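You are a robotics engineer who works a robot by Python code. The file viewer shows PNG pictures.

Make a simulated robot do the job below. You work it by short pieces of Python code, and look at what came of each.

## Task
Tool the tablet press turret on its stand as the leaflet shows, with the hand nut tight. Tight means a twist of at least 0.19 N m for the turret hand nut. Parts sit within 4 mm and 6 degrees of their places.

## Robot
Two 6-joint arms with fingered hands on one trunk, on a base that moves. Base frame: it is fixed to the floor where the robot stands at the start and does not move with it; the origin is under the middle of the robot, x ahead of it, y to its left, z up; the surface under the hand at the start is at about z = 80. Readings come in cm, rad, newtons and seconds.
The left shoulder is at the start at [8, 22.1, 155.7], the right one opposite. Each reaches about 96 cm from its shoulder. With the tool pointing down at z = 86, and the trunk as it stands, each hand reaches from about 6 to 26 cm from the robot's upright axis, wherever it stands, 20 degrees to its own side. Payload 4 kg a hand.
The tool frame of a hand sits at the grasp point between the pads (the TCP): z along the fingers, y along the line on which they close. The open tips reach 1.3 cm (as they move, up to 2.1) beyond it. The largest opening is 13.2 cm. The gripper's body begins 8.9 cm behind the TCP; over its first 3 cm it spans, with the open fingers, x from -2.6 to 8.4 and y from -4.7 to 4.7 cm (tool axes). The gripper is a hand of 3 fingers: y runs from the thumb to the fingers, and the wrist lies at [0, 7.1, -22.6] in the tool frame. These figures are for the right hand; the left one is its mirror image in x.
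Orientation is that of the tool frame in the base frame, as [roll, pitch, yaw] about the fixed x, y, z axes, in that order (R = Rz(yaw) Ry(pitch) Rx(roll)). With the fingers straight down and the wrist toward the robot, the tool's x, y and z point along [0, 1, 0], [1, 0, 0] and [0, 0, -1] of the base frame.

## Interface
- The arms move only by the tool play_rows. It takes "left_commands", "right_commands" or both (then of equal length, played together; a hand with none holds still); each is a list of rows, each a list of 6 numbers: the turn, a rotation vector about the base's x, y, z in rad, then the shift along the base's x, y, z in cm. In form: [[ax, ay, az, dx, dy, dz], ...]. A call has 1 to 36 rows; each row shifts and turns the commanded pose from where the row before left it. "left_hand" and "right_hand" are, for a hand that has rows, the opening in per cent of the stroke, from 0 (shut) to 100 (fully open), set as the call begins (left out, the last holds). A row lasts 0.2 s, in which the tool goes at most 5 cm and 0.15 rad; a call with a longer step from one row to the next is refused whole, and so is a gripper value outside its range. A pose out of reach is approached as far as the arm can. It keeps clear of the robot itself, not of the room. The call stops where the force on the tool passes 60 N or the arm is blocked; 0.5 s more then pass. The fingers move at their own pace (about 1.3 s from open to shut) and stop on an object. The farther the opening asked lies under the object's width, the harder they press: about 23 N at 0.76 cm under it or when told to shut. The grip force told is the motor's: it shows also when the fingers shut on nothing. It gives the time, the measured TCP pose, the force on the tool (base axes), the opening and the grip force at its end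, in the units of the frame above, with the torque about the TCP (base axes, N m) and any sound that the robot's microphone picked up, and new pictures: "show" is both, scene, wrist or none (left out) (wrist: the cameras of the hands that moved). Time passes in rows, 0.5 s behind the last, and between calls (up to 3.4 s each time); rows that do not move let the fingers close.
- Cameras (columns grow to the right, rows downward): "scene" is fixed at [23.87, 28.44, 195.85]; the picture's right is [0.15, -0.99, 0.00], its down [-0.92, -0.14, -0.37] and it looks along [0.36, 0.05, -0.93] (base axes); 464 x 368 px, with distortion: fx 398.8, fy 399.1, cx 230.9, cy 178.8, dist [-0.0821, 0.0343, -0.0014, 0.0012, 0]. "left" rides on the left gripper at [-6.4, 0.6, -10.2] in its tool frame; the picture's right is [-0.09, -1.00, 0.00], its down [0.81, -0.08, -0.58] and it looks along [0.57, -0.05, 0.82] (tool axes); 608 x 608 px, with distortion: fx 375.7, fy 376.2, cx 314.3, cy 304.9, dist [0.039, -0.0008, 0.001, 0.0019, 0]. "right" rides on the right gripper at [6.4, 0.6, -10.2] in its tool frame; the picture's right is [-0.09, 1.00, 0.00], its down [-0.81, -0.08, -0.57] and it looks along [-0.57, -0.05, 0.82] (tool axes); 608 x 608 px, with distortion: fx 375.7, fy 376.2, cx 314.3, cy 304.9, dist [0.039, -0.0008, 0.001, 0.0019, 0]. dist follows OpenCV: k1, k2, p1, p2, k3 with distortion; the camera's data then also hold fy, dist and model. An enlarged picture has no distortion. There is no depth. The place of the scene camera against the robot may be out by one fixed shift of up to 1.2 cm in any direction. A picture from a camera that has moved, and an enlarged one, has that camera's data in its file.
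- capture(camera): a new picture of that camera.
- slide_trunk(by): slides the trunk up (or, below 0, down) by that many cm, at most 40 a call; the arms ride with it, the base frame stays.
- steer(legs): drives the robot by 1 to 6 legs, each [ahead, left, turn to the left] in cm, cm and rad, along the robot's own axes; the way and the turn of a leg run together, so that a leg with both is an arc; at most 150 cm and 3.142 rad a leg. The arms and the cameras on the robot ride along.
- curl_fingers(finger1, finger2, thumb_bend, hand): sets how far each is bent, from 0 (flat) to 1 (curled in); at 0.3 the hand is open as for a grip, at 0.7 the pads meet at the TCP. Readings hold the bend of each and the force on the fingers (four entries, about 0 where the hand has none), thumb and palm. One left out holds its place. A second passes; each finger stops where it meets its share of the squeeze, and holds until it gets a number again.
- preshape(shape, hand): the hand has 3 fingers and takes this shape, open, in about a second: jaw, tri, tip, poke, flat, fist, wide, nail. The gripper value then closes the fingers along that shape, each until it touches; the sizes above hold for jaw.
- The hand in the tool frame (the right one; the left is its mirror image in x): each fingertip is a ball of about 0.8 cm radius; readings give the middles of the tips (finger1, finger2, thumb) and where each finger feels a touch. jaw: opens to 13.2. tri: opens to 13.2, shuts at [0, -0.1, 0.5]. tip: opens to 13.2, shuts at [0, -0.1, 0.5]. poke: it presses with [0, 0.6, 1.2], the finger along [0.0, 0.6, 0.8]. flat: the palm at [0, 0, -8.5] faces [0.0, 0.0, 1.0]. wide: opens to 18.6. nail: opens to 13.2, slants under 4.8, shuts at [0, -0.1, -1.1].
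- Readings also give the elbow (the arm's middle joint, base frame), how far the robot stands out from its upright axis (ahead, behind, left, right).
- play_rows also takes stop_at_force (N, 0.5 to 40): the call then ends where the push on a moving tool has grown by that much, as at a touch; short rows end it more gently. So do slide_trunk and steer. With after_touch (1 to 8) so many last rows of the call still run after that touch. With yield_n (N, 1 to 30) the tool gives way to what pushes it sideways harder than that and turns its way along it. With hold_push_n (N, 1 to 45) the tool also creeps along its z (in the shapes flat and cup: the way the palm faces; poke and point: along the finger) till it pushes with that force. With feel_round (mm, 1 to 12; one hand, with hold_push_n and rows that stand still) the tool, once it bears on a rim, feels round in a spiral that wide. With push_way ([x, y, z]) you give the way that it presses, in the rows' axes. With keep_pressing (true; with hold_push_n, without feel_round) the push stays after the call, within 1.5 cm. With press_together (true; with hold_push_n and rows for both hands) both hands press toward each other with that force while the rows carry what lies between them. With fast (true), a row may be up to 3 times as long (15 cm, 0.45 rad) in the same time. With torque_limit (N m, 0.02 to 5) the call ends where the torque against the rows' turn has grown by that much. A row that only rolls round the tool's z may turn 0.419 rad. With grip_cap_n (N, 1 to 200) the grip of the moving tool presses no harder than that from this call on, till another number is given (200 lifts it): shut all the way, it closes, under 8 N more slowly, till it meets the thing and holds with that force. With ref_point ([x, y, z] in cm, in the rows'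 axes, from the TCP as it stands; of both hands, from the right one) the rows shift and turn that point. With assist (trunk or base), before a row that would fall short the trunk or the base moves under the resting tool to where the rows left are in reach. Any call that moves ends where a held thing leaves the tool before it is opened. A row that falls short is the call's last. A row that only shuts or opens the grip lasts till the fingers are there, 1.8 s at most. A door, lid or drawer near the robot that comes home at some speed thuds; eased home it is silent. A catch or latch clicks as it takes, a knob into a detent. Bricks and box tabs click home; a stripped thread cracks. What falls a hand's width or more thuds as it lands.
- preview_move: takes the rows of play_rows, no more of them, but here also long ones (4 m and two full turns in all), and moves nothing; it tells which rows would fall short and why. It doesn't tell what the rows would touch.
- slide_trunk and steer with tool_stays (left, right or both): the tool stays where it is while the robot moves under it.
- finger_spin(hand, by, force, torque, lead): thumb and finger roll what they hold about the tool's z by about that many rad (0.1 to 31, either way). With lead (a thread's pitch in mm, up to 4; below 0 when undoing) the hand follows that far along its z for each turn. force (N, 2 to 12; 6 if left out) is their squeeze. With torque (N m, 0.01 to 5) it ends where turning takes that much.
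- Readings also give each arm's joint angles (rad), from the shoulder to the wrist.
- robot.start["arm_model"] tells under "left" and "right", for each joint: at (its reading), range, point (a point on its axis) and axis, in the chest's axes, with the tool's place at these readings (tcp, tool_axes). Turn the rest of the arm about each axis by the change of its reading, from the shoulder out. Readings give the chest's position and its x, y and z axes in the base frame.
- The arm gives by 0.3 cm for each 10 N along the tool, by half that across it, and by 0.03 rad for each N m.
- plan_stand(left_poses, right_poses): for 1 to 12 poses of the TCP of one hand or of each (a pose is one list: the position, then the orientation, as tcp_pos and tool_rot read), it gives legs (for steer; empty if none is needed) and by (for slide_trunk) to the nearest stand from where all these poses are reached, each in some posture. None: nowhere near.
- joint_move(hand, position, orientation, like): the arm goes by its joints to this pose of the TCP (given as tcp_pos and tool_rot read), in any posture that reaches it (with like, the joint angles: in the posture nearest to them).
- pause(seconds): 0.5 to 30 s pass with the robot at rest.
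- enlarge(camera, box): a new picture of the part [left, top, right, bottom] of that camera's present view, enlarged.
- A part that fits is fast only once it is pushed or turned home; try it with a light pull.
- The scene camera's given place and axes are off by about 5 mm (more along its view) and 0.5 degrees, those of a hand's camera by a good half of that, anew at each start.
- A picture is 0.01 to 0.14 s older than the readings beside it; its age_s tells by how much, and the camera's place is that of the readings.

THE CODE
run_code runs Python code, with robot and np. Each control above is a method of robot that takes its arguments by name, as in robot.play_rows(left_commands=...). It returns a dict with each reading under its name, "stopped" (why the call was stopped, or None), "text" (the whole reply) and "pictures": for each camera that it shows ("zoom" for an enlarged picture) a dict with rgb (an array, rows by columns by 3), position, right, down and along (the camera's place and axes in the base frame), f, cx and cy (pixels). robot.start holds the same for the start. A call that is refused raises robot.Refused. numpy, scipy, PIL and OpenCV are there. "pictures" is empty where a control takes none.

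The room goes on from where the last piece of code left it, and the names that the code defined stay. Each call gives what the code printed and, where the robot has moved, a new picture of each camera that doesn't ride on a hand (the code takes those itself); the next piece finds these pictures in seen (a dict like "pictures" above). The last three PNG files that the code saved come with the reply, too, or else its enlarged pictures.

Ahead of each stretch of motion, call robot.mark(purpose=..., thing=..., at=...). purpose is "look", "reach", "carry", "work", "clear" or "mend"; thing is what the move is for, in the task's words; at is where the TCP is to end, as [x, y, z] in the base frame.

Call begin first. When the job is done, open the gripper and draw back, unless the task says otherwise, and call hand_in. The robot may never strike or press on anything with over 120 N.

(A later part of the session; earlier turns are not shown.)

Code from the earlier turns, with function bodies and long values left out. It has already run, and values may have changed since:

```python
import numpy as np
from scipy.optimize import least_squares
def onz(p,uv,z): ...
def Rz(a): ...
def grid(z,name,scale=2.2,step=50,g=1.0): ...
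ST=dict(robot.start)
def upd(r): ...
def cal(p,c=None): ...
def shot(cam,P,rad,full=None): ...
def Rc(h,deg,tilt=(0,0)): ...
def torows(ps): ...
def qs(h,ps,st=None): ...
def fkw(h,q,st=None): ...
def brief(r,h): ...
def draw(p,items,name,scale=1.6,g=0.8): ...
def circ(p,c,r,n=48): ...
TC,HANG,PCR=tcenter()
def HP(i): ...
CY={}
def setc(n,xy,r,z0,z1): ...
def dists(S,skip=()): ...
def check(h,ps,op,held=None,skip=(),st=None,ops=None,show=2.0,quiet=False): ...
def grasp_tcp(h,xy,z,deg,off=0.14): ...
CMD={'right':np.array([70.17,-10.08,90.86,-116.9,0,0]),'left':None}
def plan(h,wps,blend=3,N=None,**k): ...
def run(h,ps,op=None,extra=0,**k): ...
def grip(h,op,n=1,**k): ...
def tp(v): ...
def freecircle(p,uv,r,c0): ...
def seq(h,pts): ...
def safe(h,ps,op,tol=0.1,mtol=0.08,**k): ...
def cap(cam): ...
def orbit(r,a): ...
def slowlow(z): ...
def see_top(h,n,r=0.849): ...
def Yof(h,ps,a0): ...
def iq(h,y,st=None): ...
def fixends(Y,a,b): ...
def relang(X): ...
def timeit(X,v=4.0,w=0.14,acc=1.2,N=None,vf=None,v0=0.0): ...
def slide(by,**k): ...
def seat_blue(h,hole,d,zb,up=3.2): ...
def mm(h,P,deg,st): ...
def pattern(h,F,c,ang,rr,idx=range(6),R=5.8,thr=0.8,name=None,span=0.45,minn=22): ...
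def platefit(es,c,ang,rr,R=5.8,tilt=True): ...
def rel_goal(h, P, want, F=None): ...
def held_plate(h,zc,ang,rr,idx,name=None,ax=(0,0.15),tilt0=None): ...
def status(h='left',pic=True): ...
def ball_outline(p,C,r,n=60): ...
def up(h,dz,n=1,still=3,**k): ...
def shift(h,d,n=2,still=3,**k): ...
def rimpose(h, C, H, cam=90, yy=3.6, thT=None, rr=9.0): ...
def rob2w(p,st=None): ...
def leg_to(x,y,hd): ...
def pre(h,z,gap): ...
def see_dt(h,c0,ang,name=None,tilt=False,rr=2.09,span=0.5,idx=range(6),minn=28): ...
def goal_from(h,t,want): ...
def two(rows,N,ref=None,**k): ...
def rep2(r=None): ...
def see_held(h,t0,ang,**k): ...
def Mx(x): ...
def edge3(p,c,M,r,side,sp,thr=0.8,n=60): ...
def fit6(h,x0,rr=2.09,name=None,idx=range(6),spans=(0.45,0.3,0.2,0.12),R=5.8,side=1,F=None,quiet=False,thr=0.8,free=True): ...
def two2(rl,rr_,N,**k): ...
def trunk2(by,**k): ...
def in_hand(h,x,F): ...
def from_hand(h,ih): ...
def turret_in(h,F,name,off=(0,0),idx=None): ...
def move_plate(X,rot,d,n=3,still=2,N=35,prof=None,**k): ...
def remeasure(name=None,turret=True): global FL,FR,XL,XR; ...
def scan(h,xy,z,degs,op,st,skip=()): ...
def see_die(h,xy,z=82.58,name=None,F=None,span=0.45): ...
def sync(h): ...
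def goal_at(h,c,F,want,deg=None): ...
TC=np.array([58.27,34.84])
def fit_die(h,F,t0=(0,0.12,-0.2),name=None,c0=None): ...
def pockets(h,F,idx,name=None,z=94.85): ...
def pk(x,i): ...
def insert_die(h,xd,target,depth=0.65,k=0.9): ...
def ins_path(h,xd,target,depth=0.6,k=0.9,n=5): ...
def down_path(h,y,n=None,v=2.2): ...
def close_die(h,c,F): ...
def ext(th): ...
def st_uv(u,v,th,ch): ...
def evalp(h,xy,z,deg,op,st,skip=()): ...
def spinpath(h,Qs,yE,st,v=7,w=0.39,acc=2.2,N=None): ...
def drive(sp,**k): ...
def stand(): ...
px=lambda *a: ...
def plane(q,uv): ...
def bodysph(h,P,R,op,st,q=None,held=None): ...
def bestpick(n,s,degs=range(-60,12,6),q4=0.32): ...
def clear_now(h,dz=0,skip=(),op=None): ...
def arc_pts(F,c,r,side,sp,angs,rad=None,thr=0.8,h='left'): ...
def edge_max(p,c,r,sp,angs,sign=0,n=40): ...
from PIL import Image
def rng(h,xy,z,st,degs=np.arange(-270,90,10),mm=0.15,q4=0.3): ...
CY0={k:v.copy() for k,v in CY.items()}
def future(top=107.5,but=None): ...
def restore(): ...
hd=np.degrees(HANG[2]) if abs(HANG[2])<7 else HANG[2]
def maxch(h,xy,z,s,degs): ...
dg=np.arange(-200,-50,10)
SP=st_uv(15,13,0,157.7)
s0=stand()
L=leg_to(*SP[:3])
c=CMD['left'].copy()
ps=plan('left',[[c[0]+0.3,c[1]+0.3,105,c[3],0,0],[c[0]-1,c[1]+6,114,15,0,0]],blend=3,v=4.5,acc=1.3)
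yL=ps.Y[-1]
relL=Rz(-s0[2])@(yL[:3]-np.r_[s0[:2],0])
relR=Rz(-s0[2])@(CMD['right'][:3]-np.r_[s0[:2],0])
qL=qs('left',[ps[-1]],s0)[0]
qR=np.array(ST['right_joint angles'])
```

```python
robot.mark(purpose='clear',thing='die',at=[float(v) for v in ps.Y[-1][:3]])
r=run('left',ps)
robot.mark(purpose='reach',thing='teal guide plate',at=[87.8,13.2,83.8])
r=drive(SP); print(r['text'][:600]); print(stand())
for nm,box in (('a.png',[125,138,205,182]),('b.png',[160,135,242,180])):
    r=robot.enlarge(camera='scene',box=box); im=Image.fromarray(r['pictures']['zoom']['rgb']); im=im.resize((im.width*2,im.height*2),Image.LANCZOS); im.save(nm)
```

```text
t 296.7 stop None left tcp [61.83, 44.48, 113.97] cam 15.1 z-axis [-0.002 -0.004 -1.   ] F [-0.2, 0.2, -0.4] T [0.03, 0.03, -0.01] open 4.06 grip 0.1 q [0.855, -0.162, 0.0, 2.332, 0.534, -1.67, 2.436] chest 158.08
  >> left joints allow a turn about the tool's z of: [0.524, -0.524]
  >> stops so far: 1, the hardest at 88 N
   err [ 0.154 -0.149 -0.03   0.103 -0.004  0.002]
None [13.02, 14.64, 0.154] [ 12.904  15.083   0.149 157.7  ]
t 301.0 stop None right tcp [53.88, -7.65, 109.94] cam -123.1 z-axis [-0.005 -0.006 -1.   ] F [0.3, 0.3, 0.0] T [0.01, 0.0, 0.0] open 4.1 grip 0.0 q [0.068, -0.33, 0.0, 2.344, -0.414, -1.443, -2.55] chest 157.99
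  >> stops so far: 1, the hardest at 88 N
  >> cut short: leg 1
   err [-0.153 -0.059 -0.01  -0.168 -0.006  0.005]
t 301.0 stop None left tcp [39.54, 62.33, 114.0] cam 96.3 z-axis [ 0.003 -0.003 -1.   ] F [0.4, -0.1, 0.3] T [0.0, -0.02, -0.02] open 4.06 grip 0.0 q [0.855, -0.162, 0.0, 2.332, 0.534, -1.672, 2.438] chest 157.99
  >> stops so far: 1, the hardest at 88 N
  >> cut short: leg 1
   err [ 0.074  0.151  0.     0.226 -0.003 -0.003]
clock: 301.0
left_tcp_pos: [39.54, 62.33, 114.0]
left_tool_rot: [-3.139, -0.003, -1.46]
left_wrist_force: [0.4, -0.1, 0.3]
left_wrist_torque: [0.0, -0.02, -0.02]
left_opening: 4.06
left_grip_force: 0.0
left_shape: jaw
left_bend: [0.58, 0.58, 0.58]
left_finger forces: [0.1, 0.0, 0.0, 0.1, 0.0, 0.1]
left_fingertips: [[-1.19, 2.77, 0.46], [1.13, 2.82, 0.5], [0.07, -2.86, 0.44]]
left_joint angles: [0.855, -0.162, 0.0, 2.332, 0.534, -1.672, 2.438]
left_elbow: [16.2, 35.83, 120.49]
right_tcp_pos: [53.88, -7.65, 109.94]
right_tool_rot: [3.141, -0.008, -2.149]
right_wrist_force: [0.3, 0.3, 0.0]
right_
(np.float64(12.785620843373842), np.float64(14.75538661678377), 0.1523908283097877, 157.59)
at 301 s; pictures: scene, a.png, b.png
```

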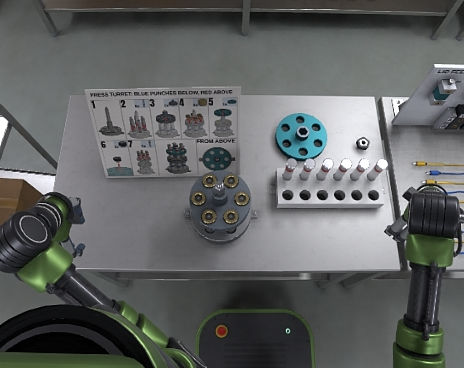

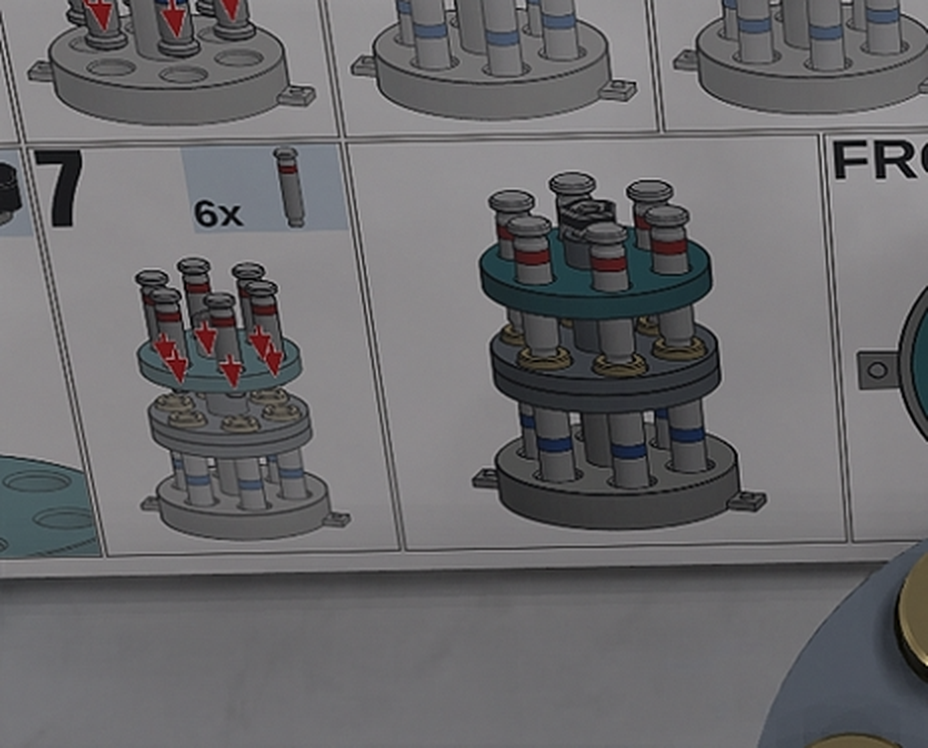

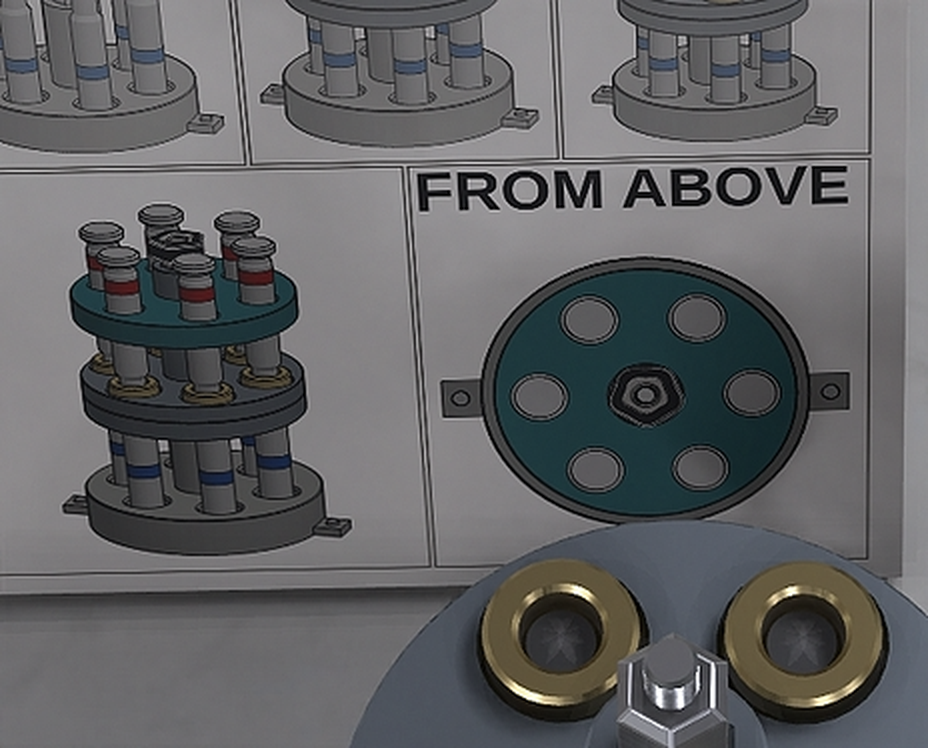

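```python
p=shot('scene',(87.76,13.2,83),10); grid(p,'a.png',2.0); p=shot('scene',(88.3,-6.7,82),4); grid(p,'b.png',2.0)
st=stand(); sync('right') if False else None
print(CMD)
for ch in (146,144,142,140):
    print(ch,scan('right',(87.76,13.2),83.75,range(-140,-80,10),6.0,(*st[:3],ch),('teal','tealhub')))
for z in (111,108,104):
    print(z,scan('right',TC,z,range(-130,-50,10),4.2,st,('hex','stud')))
```

```text
{'right': array([  54.033,   -7.591,  109.95 , -122.961,    0.   ,    0.   ]), 'left': array([ 39.466,  62.179, 114.   ,  96.123,   0.   ,   0.   ])}
146 -140:-- -130:-- -120:-- -110:-- -100:*0.22/2.2 -90:*0.39/2.2
144 -140:-- -130:-- -120:-- -110:*0.41/2.2 -100:*0.53/2.2 -90:*0.37/2.2
142 -140:-- -130:-- -120:*0.47/2.2 -110:*0.59/2.2 -100:*0.58/2.2 -90:*0.33/2.2
140 -140:-- -130:*0.49/2.2 -120:*0.62/2.2 -110:*0.71/2.2 -100:*0.54/2.2 -90:*0.30/2.2
111 -130:0.09/9.2 -120:*0.19/9.2 -110:*0.28/9.2 -100:*0.37/9.2 -90:*0.46/9.2 -80:*0.54/9.2 -70:*0.40/9.2 -60:*0.23/9.2
108 -130:*0.15/6.2 -120:*0.25/6.2 -110:*0.34/6.2 -100:*0.44/6.2 -90:*0.53/6.2 -80:*0.61/6.2 -70:*0.44/6.2 -60:*0.25/6.2
104 -130:*0.24/2.3 -120:*0.33/2.3 -110:*0.43/2.3 -100:*0.53/2.3 -90:*0.62/2.3 -80:*0.66/2.3 -70:*0.48/2.3 -60:*0.28/2.3
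at 301 s; pictures: a.png, b.png
```

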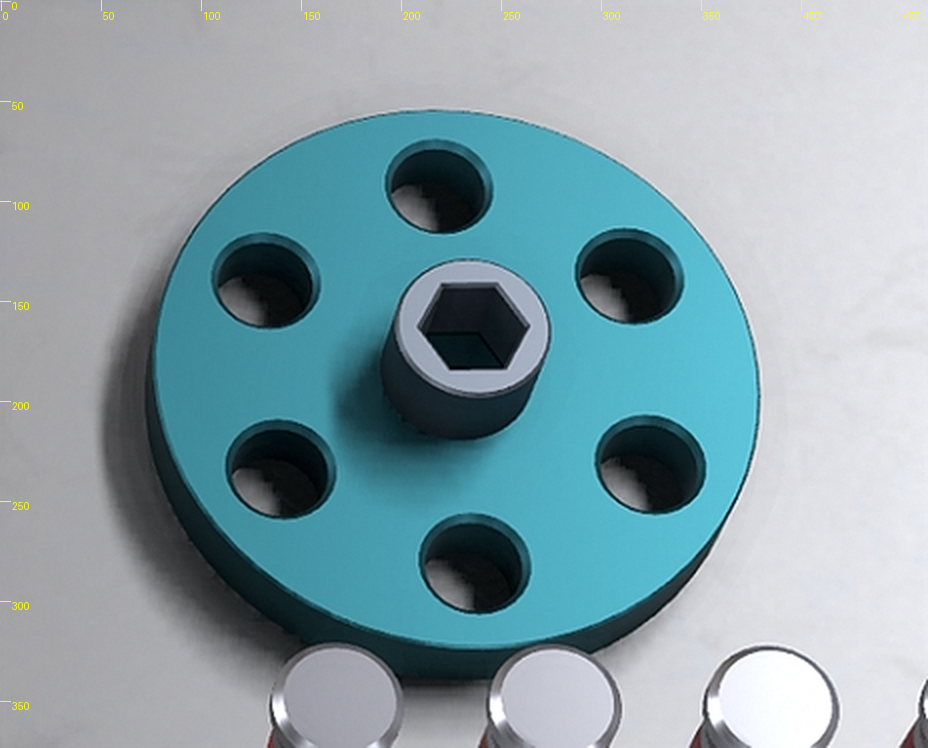

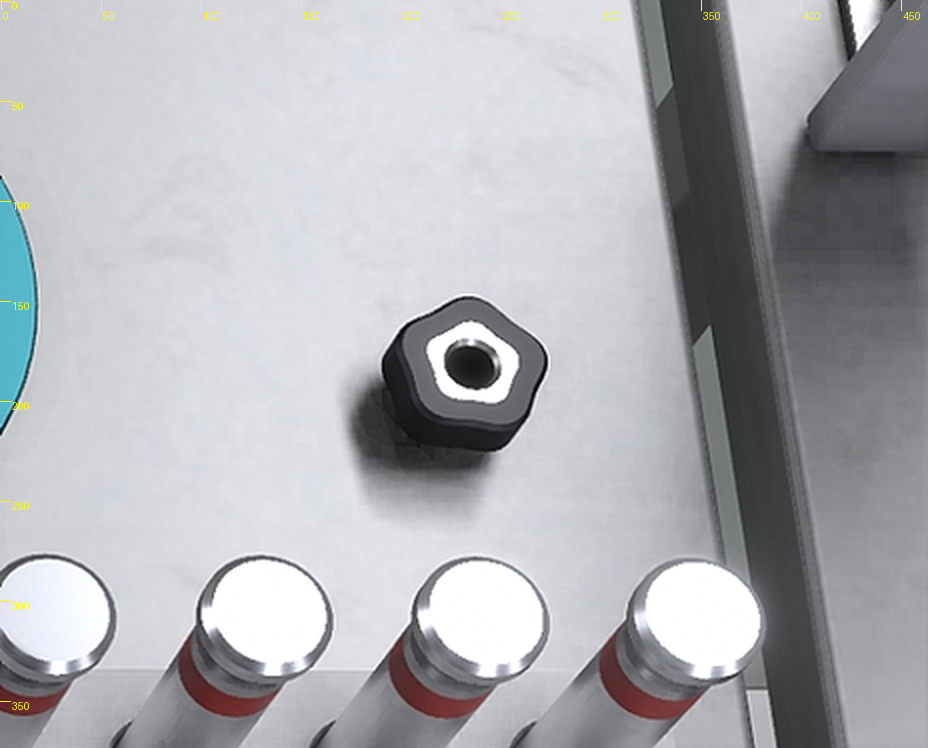

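```python
DROP=15.6; g=grasp_tcp('right',(87.76,13.2),83.75+DROP,-112,0.14)
ps=plan('right',[[72,4,104,-117,0,0],[*g,0,0]],blend=6,v=4.6,acc=1.3); safe('right',ps,6.0)
robot.mark(purpose='reach',thing='teal guide plate',at=[float(g[0]),float(g[1]),83.75])
r=run('right',ps,6.0,grip_cap_n=200)
FR=cap('right'); xt,_=fit6('right',np.r_[87.76,13.2,82.4,9.8,0,0],rr=1.505,F=FR,name='a.png')
```

```text
right rows 13 joint margin 0.21 at 0.0 elbow min 0.61 max joint step 0.24 near: {}
t 304.8 stop None right tcp [87.65, 13.08, 99.13] cam -112.4 z-axis [-0.004 -0.01  -1.   ] F [-0.2, -0.4, 0.0] T [-0.03, -0.04, 0.01] open 5.97 grip 0.0 q [-0.211, 0.754, 0.0, 0.588, -0.609, -0.894, -2.112] chest 158.12
  >> right joints allow a turn about the tool's z of: [0.175, -0.524]
  >> stops so far: 1, the hardest at 88 N
   err [-0.24  -0.068 -0.22  -0.357 -0.01   0.004]
right centre [87.85 13.38 82.33] ang 9.8 tilt [ 0.001 -0.003] r 1.513 inl [57, 59, 58, 58, 60, 60] | in hand [-0.43 -0.02 16.86] [ 0.01 -0.  ]
at 305 s; pictures: scene, a.png
```

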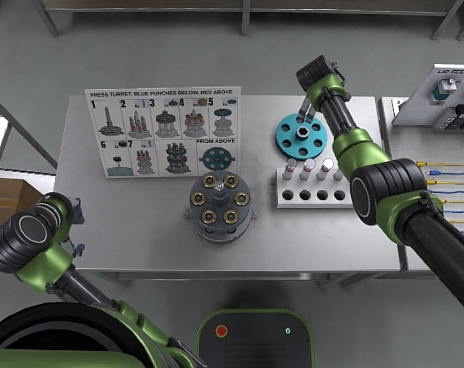

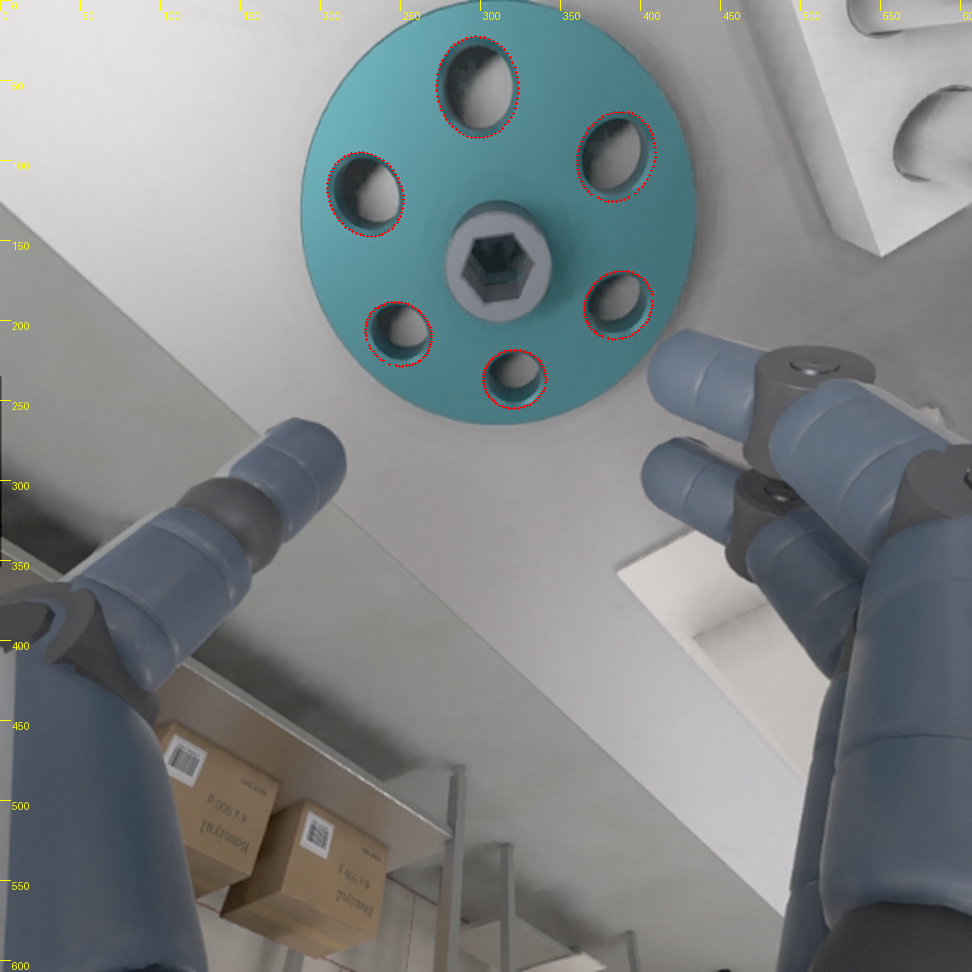

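```python
print(clear_now('right',-15.3,('teal','tealhub','bench')),clear_now('left',-15.3))
r=slide(-15.3)
FR=cap('right'); xt,_=fit6('right',xt,rr=1.505,F=FR,name='a.png',spans=(0.3,0.2,0.12,0.1))
```

```text
[(6.63, 'rack'), (7.02, 'r1'), (7.61, 'r2')] [(17.05, 'bench'), (22.88, 'dt'), (23.67, 'D0')]
t 307.3 stop None left tcp [39.48, 62.51, 98.72] cam 96.3 z-axis [ 0.003 -0.004 -1.   ] F [0.4, -0.5, -0.6] T [0.02, -0.05, -0.03] open 4.06 grip 0.0 q [0.86, -0.162, 0.0, 2.335, 0.538, -1.676, 2.436] chest 142.74
  >> stops so far: 1, the hardest at 88 N
t 307.3 stop None right tcp [87.79, 13.04, 84.08] cam -112.4 z-axis [-0.004 -0.01  -1.   ] F [-0.2, -1.1, -0.5] T [0.05, 0.0, 0.03] open 5.97 grip 0.0 q [-0.211, 0.756, 0.0, 0.59, -0.607, -0.894, -2.114] chest 142.74
  >> stops so far: 1, the hardest at 88 N
right centre [87.85 13.29 82.37] ang 9.73 tilt [ 0.    -0.002] r 1.513 inl [43, 55, 20, 54, 55, 60] | in hand [-0.34 -0.02  1.65] [ 0.01  -0.001]
at 307 s; pictures: scene, a.png
```

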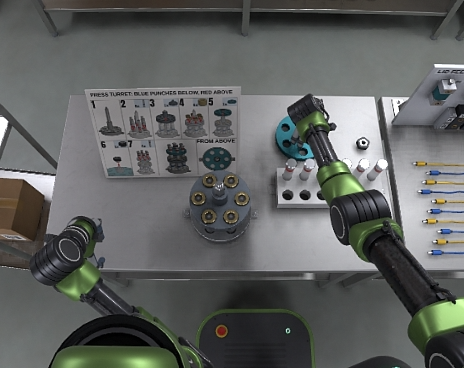

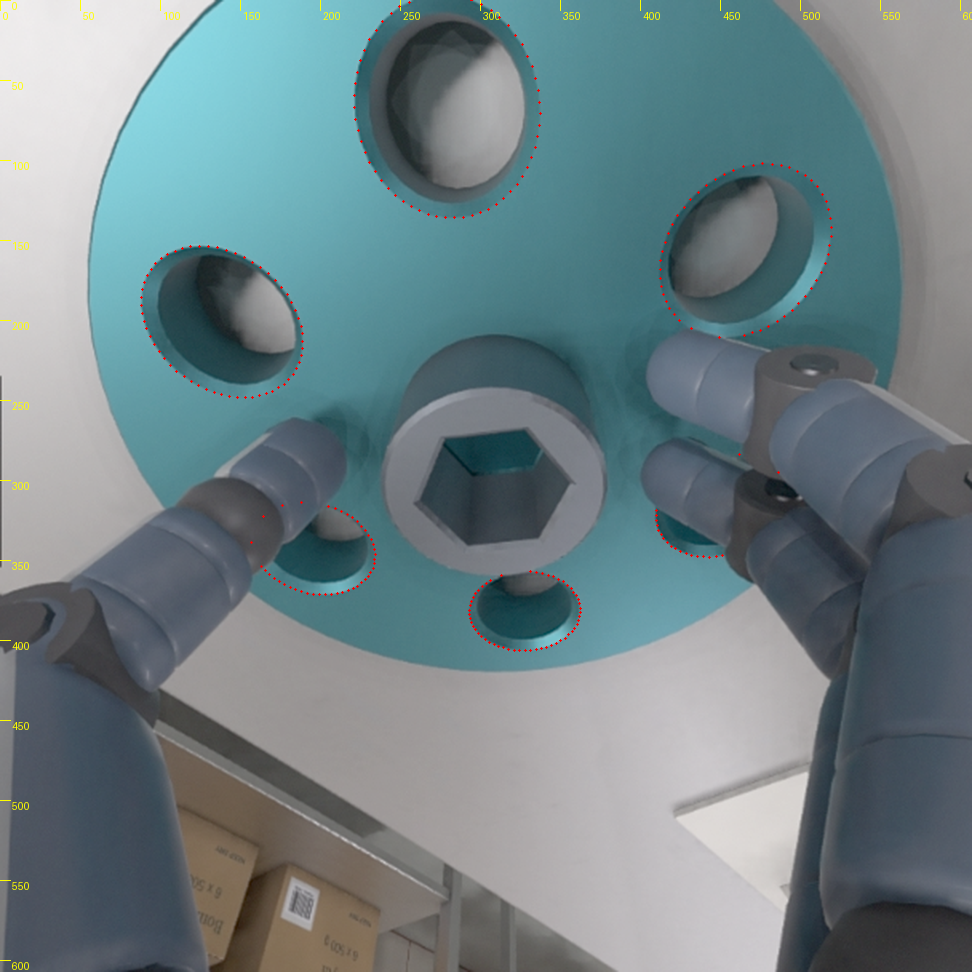

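```python
y=goal_at('right',xt[:3],FR,[0,0.12,1.47]); y[4:6]=[0.01,-0.002]; print(y-CMD['right'])
r=run('right',seq('right',[y]),5.0)
FR=cap('right'); xt,_=fit6('right',xt,rr=1.505,F=FR,spans=(0.3,0.2,0.12,0.1))
t=FR['Rt'].T@(xt[:3]-FR['tcp'])
if abs(t[0])<0.13 and abs(t[1]-0.12)<0.15 and t[2]>1.33:
    r=grip('right',2.2,n=2,grip_cap_n=200)
    FR=cap('right'); xt,_=fit6('right',xt,rr=1.505,F=FR,name='a.png',spans=(0.3,0.2,0.12,0.1))
```

```text
[ 0.253  0.246 -0.185  0.     0.01  -0.002]
t 308.0 stop None right tcp [88.02, 13.29, 83.79] cam -112.4 z-axis [ 0.001  0.006 -1.   ] F [-0.4, 0.6, 0.0] T [0.0, 0.02, 0.01] open 4.57 grip 0.0 q [-0.208, 0.766, 0.0, 0.564, -0.604, -0.873, -2.101] chest 142.73
  >> right joints allow a turn about the tool's z of: [0.175, -0.524]
  >> stops so far: 1, the hardest at 88 N
   err [-0.122 -0.103 -0.075 -0.357 -0.004  0.001]
right centre [87.74 13.22 82.27] ang 9.79 tilt [0.    0.001] r 1.514 inl [33, 52, 15, 57, 47, 60] | in hand [-0.03  0.12  1.44] [-0.004  0.002]
t 309.1 stop None right tcp [87.88, 13.3, 83.61] cam -112.4 z-axis [-0.001  0.007 -1.   ] F [2.3, 0.6, 0.0] T [0.01, 0.05, -0.01] open 3.47 grip 22.8 q [-0.208, 0.768, 0.0, 0.56, -0.602, -0.871, -2.101] chest 142.79
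  >> right joints allow a turn about the tool's z of: [0.175, -0.524]
  >> stops so far: 1, the hardest at 88 N
   tips [[1.13, 2.54, 0.54], [-1.19, 2.49, 0.53], [0.01, -2.54, 0.27]] ff [9.9, 11.8, 0.0, 0.0, 23.0, 0.0] meanF [0.32, -0.38, 0.08]
right centre [87.76 13.31 82.4 ] ang 9.82 tilt [-0.002 -0.002] r 1.514 inl [35, 54, 15, 60, 47, 59] | in hand [-0.06  0.14  1.37] [-0.005  0.004]
at 309 s; pictures: scene, a.png
```

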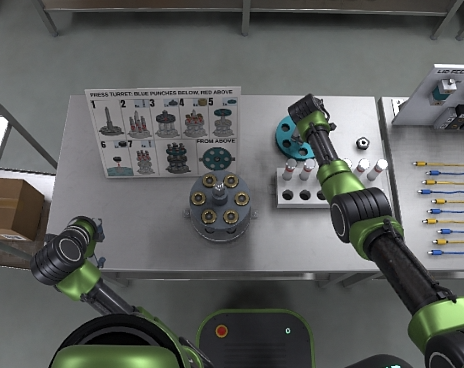

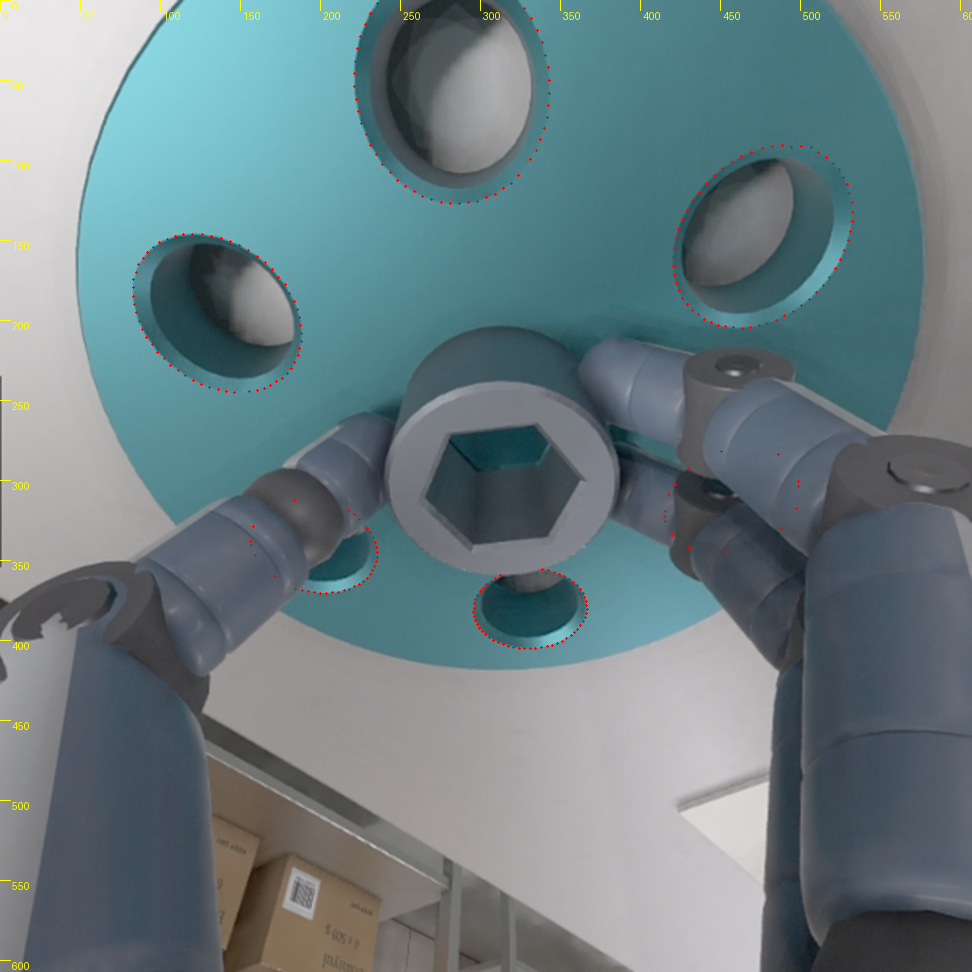

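```python
robot.mark(purpose='carry',thing='teal guide plate',at=[float(TC[0]),float(TC[1]),104.2])
c=CMD['right'].copy(); r=run('right',seq('right',[[c[0],c[1],c[2]+0.7],[c[0],c[1],c[2]+1.6]]),extra=2); print(r.get('right_mean force'),ST['right_finger forces'],ST['right_fingertips'])
FR=cap('right'); x0=xt.copy(); x0[2]+=1.2; xt,_=fit6('right',x0,rr=1.505,F=FR,name='a.png')
```

```text
t 310.3 stop None right tcp [87.94, 13.25, 85.34] cam -112.4 z-axis [ 0.001  0.006 -1.   ] F [0.4, 1.0, -11.4] T [-0.04, -0.03, 0.02] open 3.16 grip 23.2 q [-0.209, 0.726, 0.0, 0.688, -0.569, -0.944, -2.157] chest 142.87
  >> right joints allow a turn about the tool's z of: [0.349, -0.524]
  >> stops so far: 1, the hardest at 88 N
   err [-0.202 -0.143 -0.125 -0.357 -0.004  0.001]
[-0.53, -0.1, -10.65] [9.2, 10.9, 0.0, 0.0, 18.7, 0.0] [[1.21, 2.19, 0.53], [-1.22, 2.27, 0.44], [-0.05, -2.08, 0.3]]
right centre [87.7  13.43 83.78] ang 10.11 tilt [ 0.001 -0.021] r 1.514 inl [26, 53, 6, 57, 46, 59] | in hand [-0.15  0.16  1.5 ] [0.004 0.021]
at 310 s; pictures: scene, a.png
```

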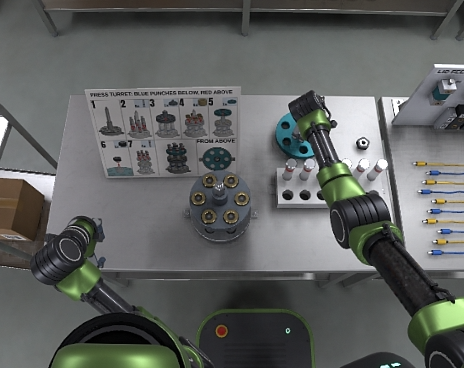

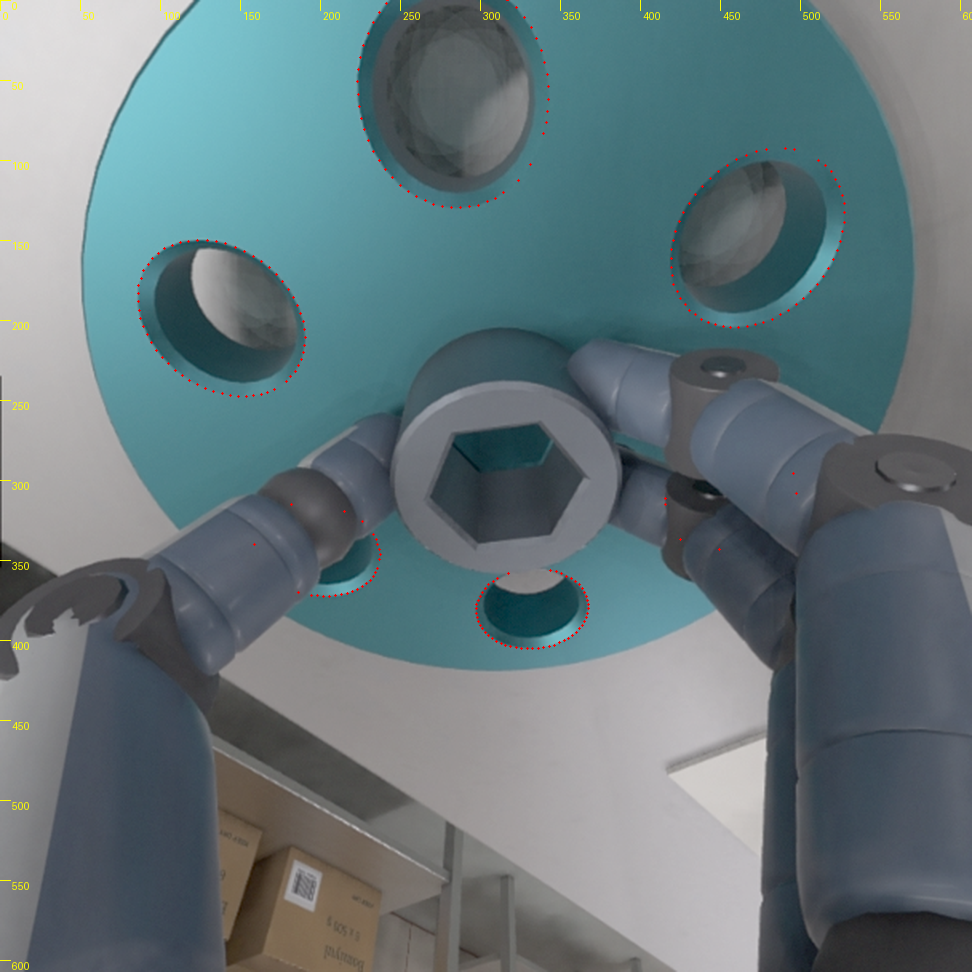

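```python
r=upd(robot.pause(seconds=2)); brief(r,'right'); print(r.get('right_mean force'),ST['right_finger forces'],ST['right_fingertips'])
FR=cap('right'); xt,_=fit6('right',xt,rr=1.505,F=FR,name='a.png')
```

```text
t 312.3 stop None right tcp [87.95, 13.25, 85.33] cam -112.4 z-axis [ 0.001  0.006 -1.   ] F [0.2, -0.3, -11.1] T [0.03, 0.01, -0.02] open 3.16 grip 22.9 q [-0.209, 0.726, 0.0, 0.688, -0.569, -0.942, -2.157] chest 142.87
  >> stops so far: 1, the hardest at 88 N
[-0.08, -0.05, -10.85] [9.1, 11.0, 0.0, 0.1, 18.7, 0.0] [[1.21, 2.19, 0.53], [-1.22, 2.27, 0.44], [-0.05, -2.08, 0.3]]
right centre [87.71 13.43 83.77] ang 10.14 tilt [ 0.002 -0.022] r 1.514 inl [25, 54, 9, 58, 45, 59] | in hand [-0.15  0.16  1.5 ] [0.005 0.021]
at 312 s; pictures: scene, a.png
```

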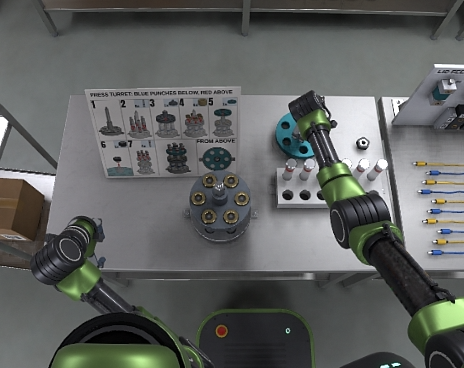

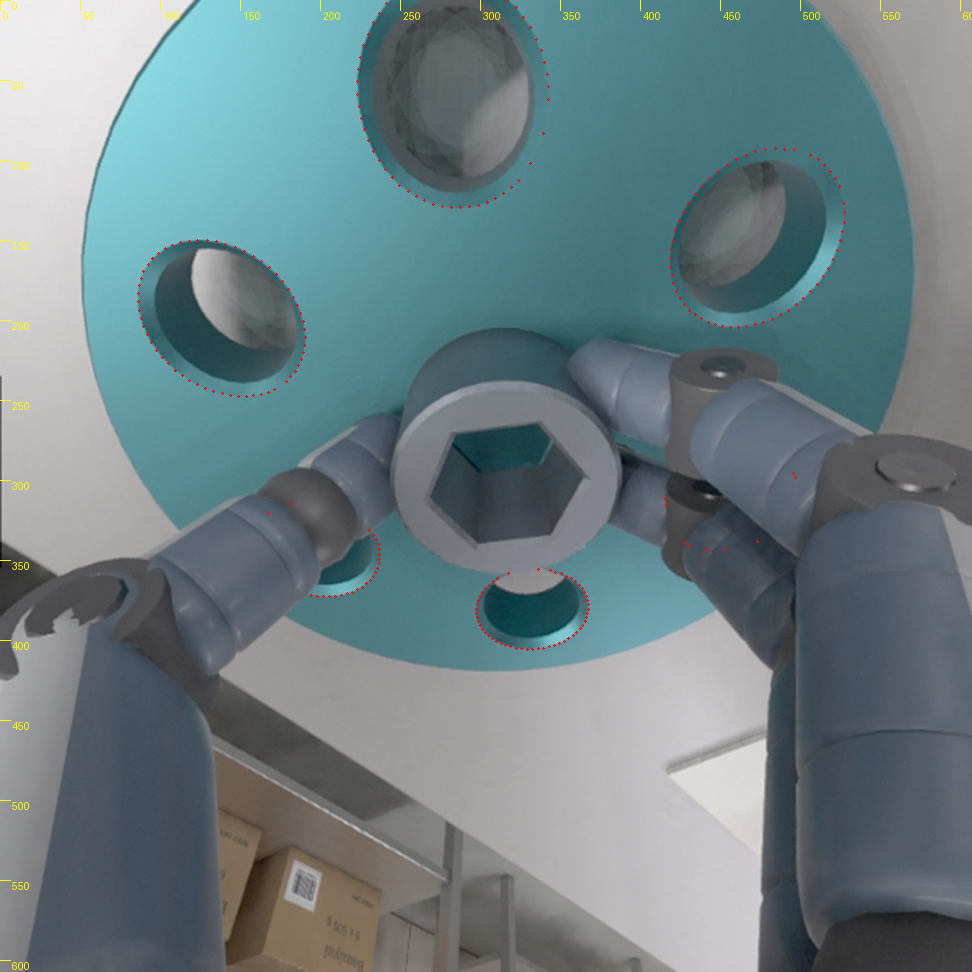

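```python
r=slide(15.3)
FR=cap('right'); x0=xt.copy(); x0[2]+=15.3; xt,_=fit6('right',x0,rr=1.505,F=FR,name='a.png'); IH=in_hand('right',xt,FR); print(ST['right_finger forces'],ST['right_fingertips'])
```

```text
t 314.5 stop None left tcp [39.51, 62.24, 113.87] cam 96.3 z-axis [ 0.001 -0.004 -1.   ] F [0.3, -0.2, 0.3] T [0.01, 0.01, -0.02] open 4.06 grip 0.0 q [0.862, -0.168, 0.0, 2.335, 0.539, -1.672, 2.433] chest 157.9
  >> stops so far: 1, the hardest at 88 N
t 314.5 stop None right tcp [87.88, 13.37, 100.46] cam -112.4 z-axis [ 0.001  0.006 -1.   ] F [0.2, 1.1, -11.2] T [-0.04, -0.02, -0.03] open 3.03 grip 23.0 q [-0.209, 0.728, 0.0, 0.681, -0.571, -0.939, -2.154] chest 157.9
  >> stops so far: 1, the hardest at 88 N
right centre [87.92 13.53 98.9 ] ang 10.03 tilt [ 0.009 -0.015] r 1.513 inl [28, 53, 7, 57, 45, 60] | in hand [-0.16  0.14  1.54] [0.008 0.01 ]
[9.0, 10.9, 0.1, 0.1, 18.2, 0.0] [[1.21, 2.19, 0.53], [-1.22, 2.27, 0.44], [-0.05, -2.08, 0.3]]
at 315 s; pictures: scene, a.png
```

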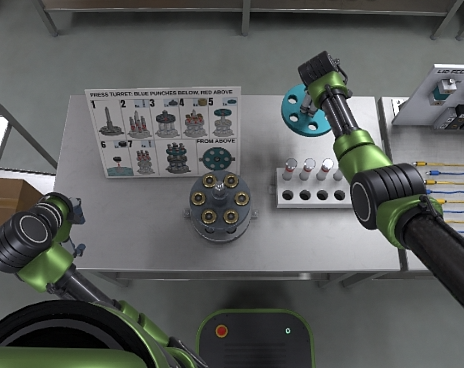

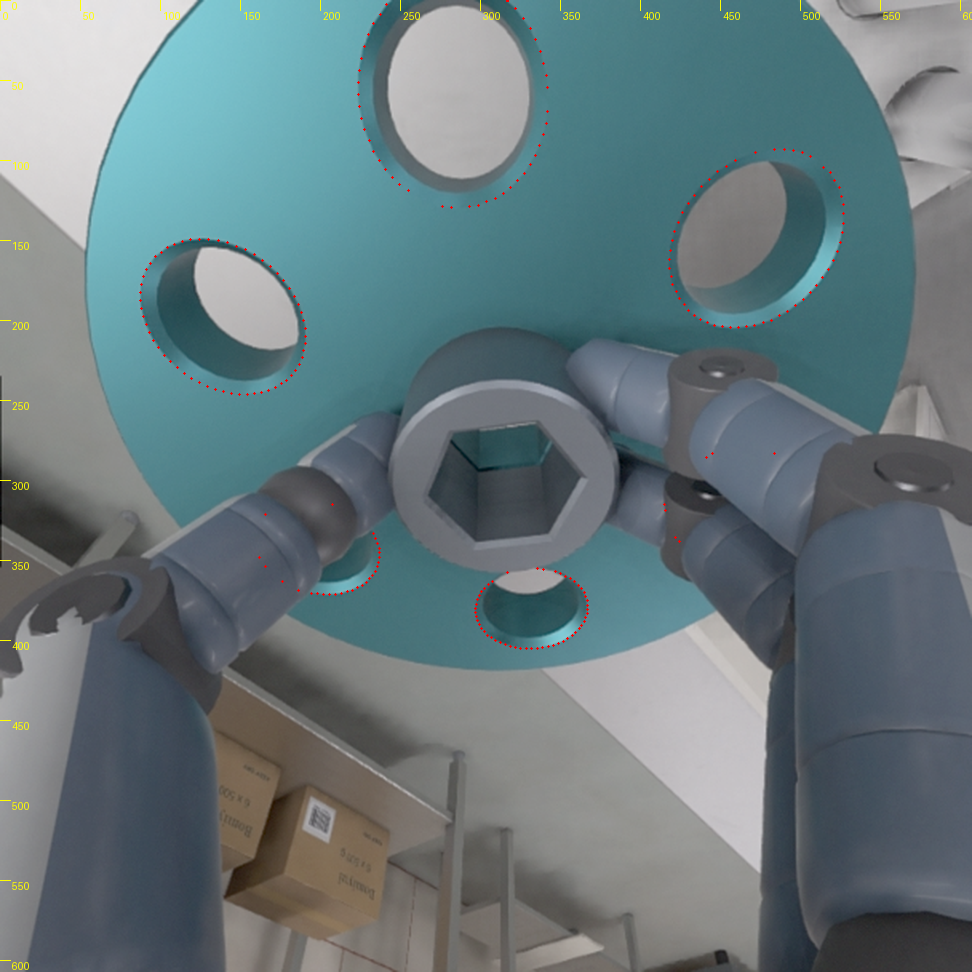

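```python
t=IH[0]; TEAL=np.array([[t[0]+rr*np.cos(a),t[1]+rr*np.sin(a),t[2]+1.05,1.1] for rr in (7.3,5.3,3.2,1.0) for a in np.arange(0,6.28,0.2)])
setc('teal',(0,0),0.1,0,1); setc('tealhub',(0,0),0.1,0,1)
c=CMD['right'].copy(); deg=c[3]+38.5-xt[3]; R=Rc('right',deg); g=np.r_[TC-(R@t)[:2],111.4,deg]
# level the plate: its tilt in the hand turns with the hand
tl=(Rz(np.radians(deg-c[3]))@np.r_[xt[4]-0.006,xt[5]+0.001,0])[:2]; print(tl)
ps=plan('right',[[80,15,106,-104,*c[4:6]],[66,26,111.8,-90,*(-tl*0.5)],[*g,*(-tl)]],blend=6,v=3.2,acc=0.45); check('right',ps,3.6,held=TEAL,show=4); print(np.round(ps.Y,2)); print(robot.preview_move(right_commands=torows(ps))['text'][:200])
```

```text
[ 0.009 -0.011]
right rows 19 joint margin 0.49 at 19.0 elbow min 0.7 max joint step 0.13 near: {'stud': (1.12, 18.0), 'hex': (2.45, 19.0)}
[[  88.14   13.39  100.76 -112.      0.01   -0.  ]
 [  87.83   13.45  100.96 -111.7     0.01   -0.  ]
 [  87.16   13.59  101.4  -111.03    0.01   -0.  ]
 [  86.11   13.8   102.07 -110.      0.01   -0.  ]
 [  84.69   14.09  102.98 -108.61    0.01   -0.  ]
 [  82.9    14.51  104.1  -106.85    0.01   -0.  ]
 [  80.76   15.22  105.37 -104.73    0.01   -0.  ]
 [  78.36   16.48  106.6  -102.36    0.01   -0.  ]
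 [  75.93   18.22  107.68  -99.93    0.01    0.  ]
 [  73.54   20.07  108.67  -97.54    0.      0.  ]
 [  71.16   21.95  109.66  -95.16    0.      0.  ]
 [  68.79   23.85  110.6   -92.8    -0.      0.  ]
 [  66.45   25.88  111.32  -90.54   -0.      0.01]
 [  64.32   28.02  111.6   -88.6    -0.01    0.01]
 [  62.58   29.94  111.6   -87.08   -0.01    0.01]
 [  61.16   31.56  111.54  -85.86   -0.01    0.01]
 [  60.04   32.85  111.48  -84.91   -0.01    0.01]
 [  59.21   33.8   111.44  -84.2    -0.01    0.01]
 [  58.68   34.42  111.41  -83.74   -0.01    0.01]
 [  58.43   34.7   111.4   -83.53   -0.01    0.01]]
every row is in reach
right fingertips at the last pose, as now bent (base frame): [[56.2, 33.2, 110.8], [55.8, 35.6, 110.7], [60.4, 34.9, 110.9]]
at 315 s; pictures: scene
```

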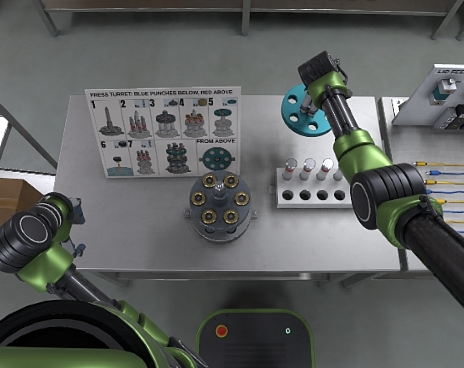

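```python
r=run('right',ps); print(ST['right_finger forces'],ST['right_fingertips'])
FR=cap('right'); x0=from_hand('right',IH); xt,_=fit6('right',x0,rr=1.505,F=FR); IH=in_hand('right',xt,FR)
draw(FR,[circ(FR,np.r_[HP(i),95.7],1.74) for i in range(6)],'a.png',1.6)
p=shot('right',np.r_[HP(3),95.7],2.8,FR); draw(p,[circ(p,np.r_[HP(3),95.7],1.74)],'b.png',1.3)
```

```text
t 318.7 stop None right tcp [58.24, 34.71, 111.07] cam -83.8 z-axis [-0.012 -0.012 -1.   ] F [-0.1, 0.8, -10.2] T [0.01, -0.02, 0.02] open 3.0 grip 23.1 q [-0.819, 0.321, 0.0, 1.665, -0.511, -1.511, -2.377] chest 157.95
  >> right joints allow a turn about the tool's z of: [0.873, -0.524]
  >> stops so far: 1, the hardest at 88 N
   err [-0.192  0.013 -0.33  -0.298 -0.003  0.001]
[9.0, 11.6, 0.0, 0.1, 18.4, 0.1] [[1.21, 2.19, 0.53], [-1.22, 2.27, 0.44], [-0.05, -2.08, 0.3]]
right centre [ 58.07  34.87 109.47] ang 38.32 tilt [-0.001 -0.009] r 1.513 inl [27, 53, 3, 48, 51, 55] | in hand [-0.21  0.1   1.67] [0.01  0.021]
at 319 s; pictures: scene, a.png, b.png
```

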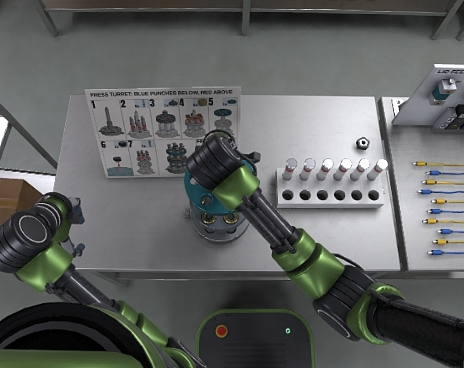

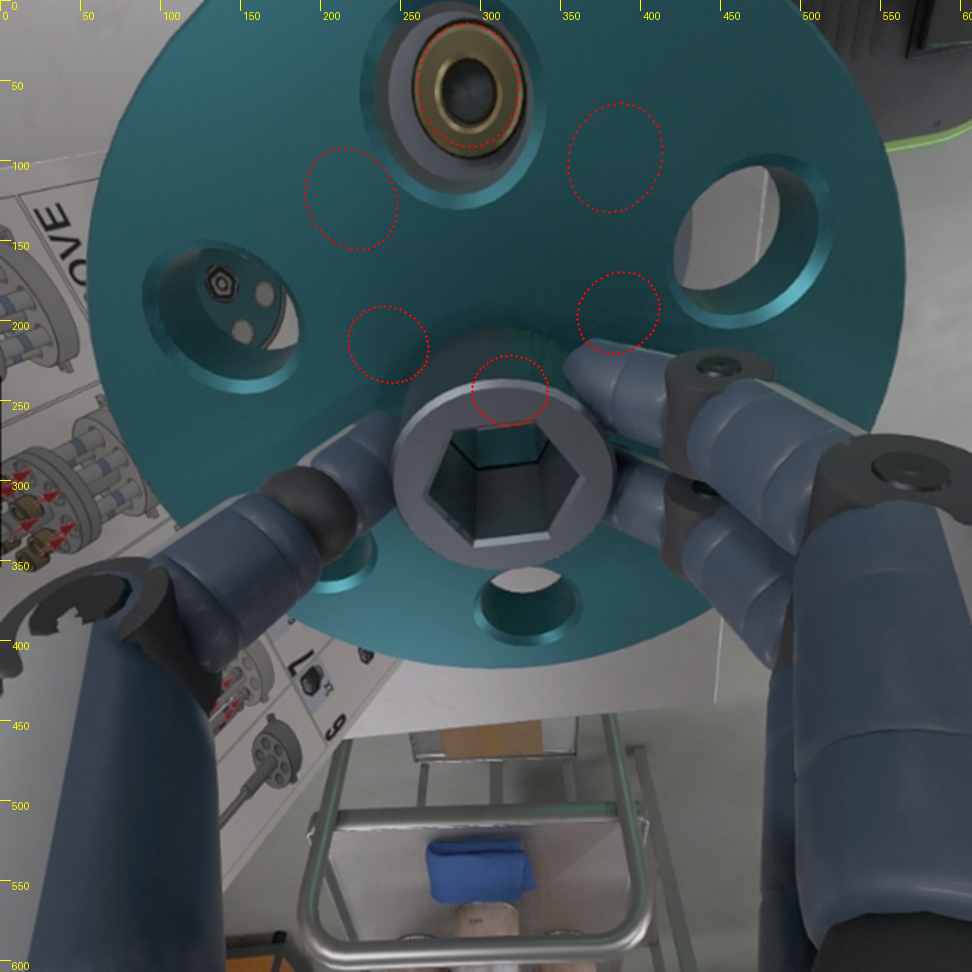

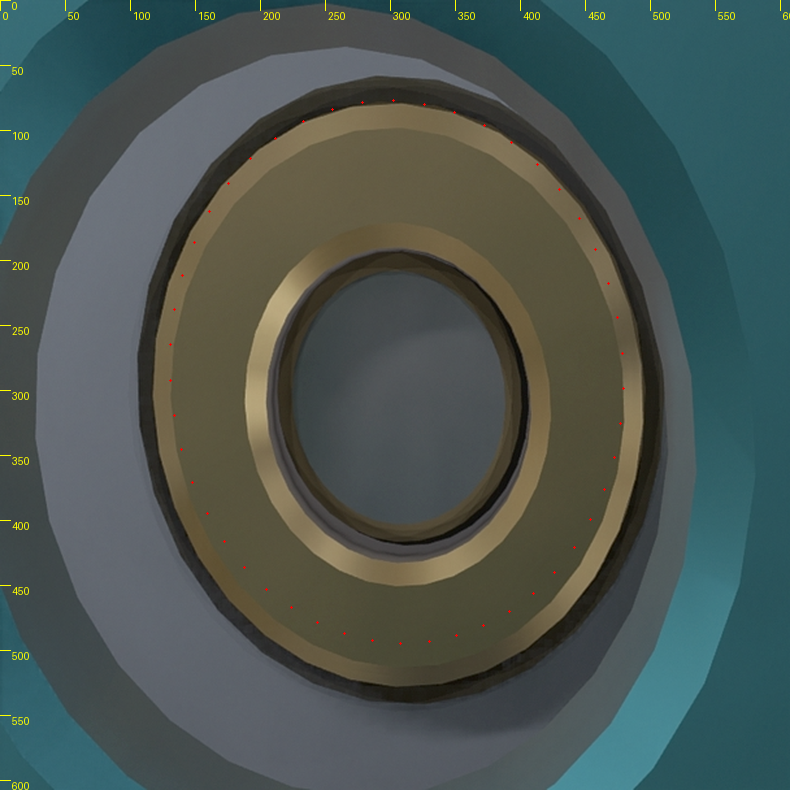

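```python
def turret_from_die(F,i=3,h='right',c0=None,z=95.7):
    c0=np.r_[HP(i),z] if c0 is None else c0
    p=shot(h,c0,2.6,F); c=c0.copy()
    for sp in (0.3,0.12):
        uv=edge3(p,c,np.eye(3),1.165,1,sp,0.8,72); P=onz(cal(p),uv,z)[:,:2]
        s=least_squares(lambda x:np.linalg.norm(P-x[:2],axis=1)-x[2],np.r_[c[:2],1.165],loss='cauchy',f_scale=0.02); c=np.r_[s.x[:2],z]
    uv2=edge3(p,c,np.eye(3),1.74,-1,0.1,0.8,72); cf=freecircle(p,uv2,1.74,c)
    print('die',np.round(c,2),'r',round(s.x[2],3),int((np.abs(s.fun)<0.03).sum()),'free',np.round(cf,2))
    return c[:2]-(HP(i)-TC),cf
tc_,cf=turret_from_die(FR,c0=np.r_[HP(3)+[0,0.17],95.7]); print('turret',tc_,'plate',xt,'delta',tc_-xt[:2])
```

```text
die [59.13 29.27 95.7 ] r 1.178 71 free [59.13 29.27 95.76]
turret [58.268 35.003] plate [ 58.07   34.872 109.469  38.318  -0.001  -0.009   1.513] delta [0.197 0.131]
at 319 s; pictures: 1100_zoom.png
```

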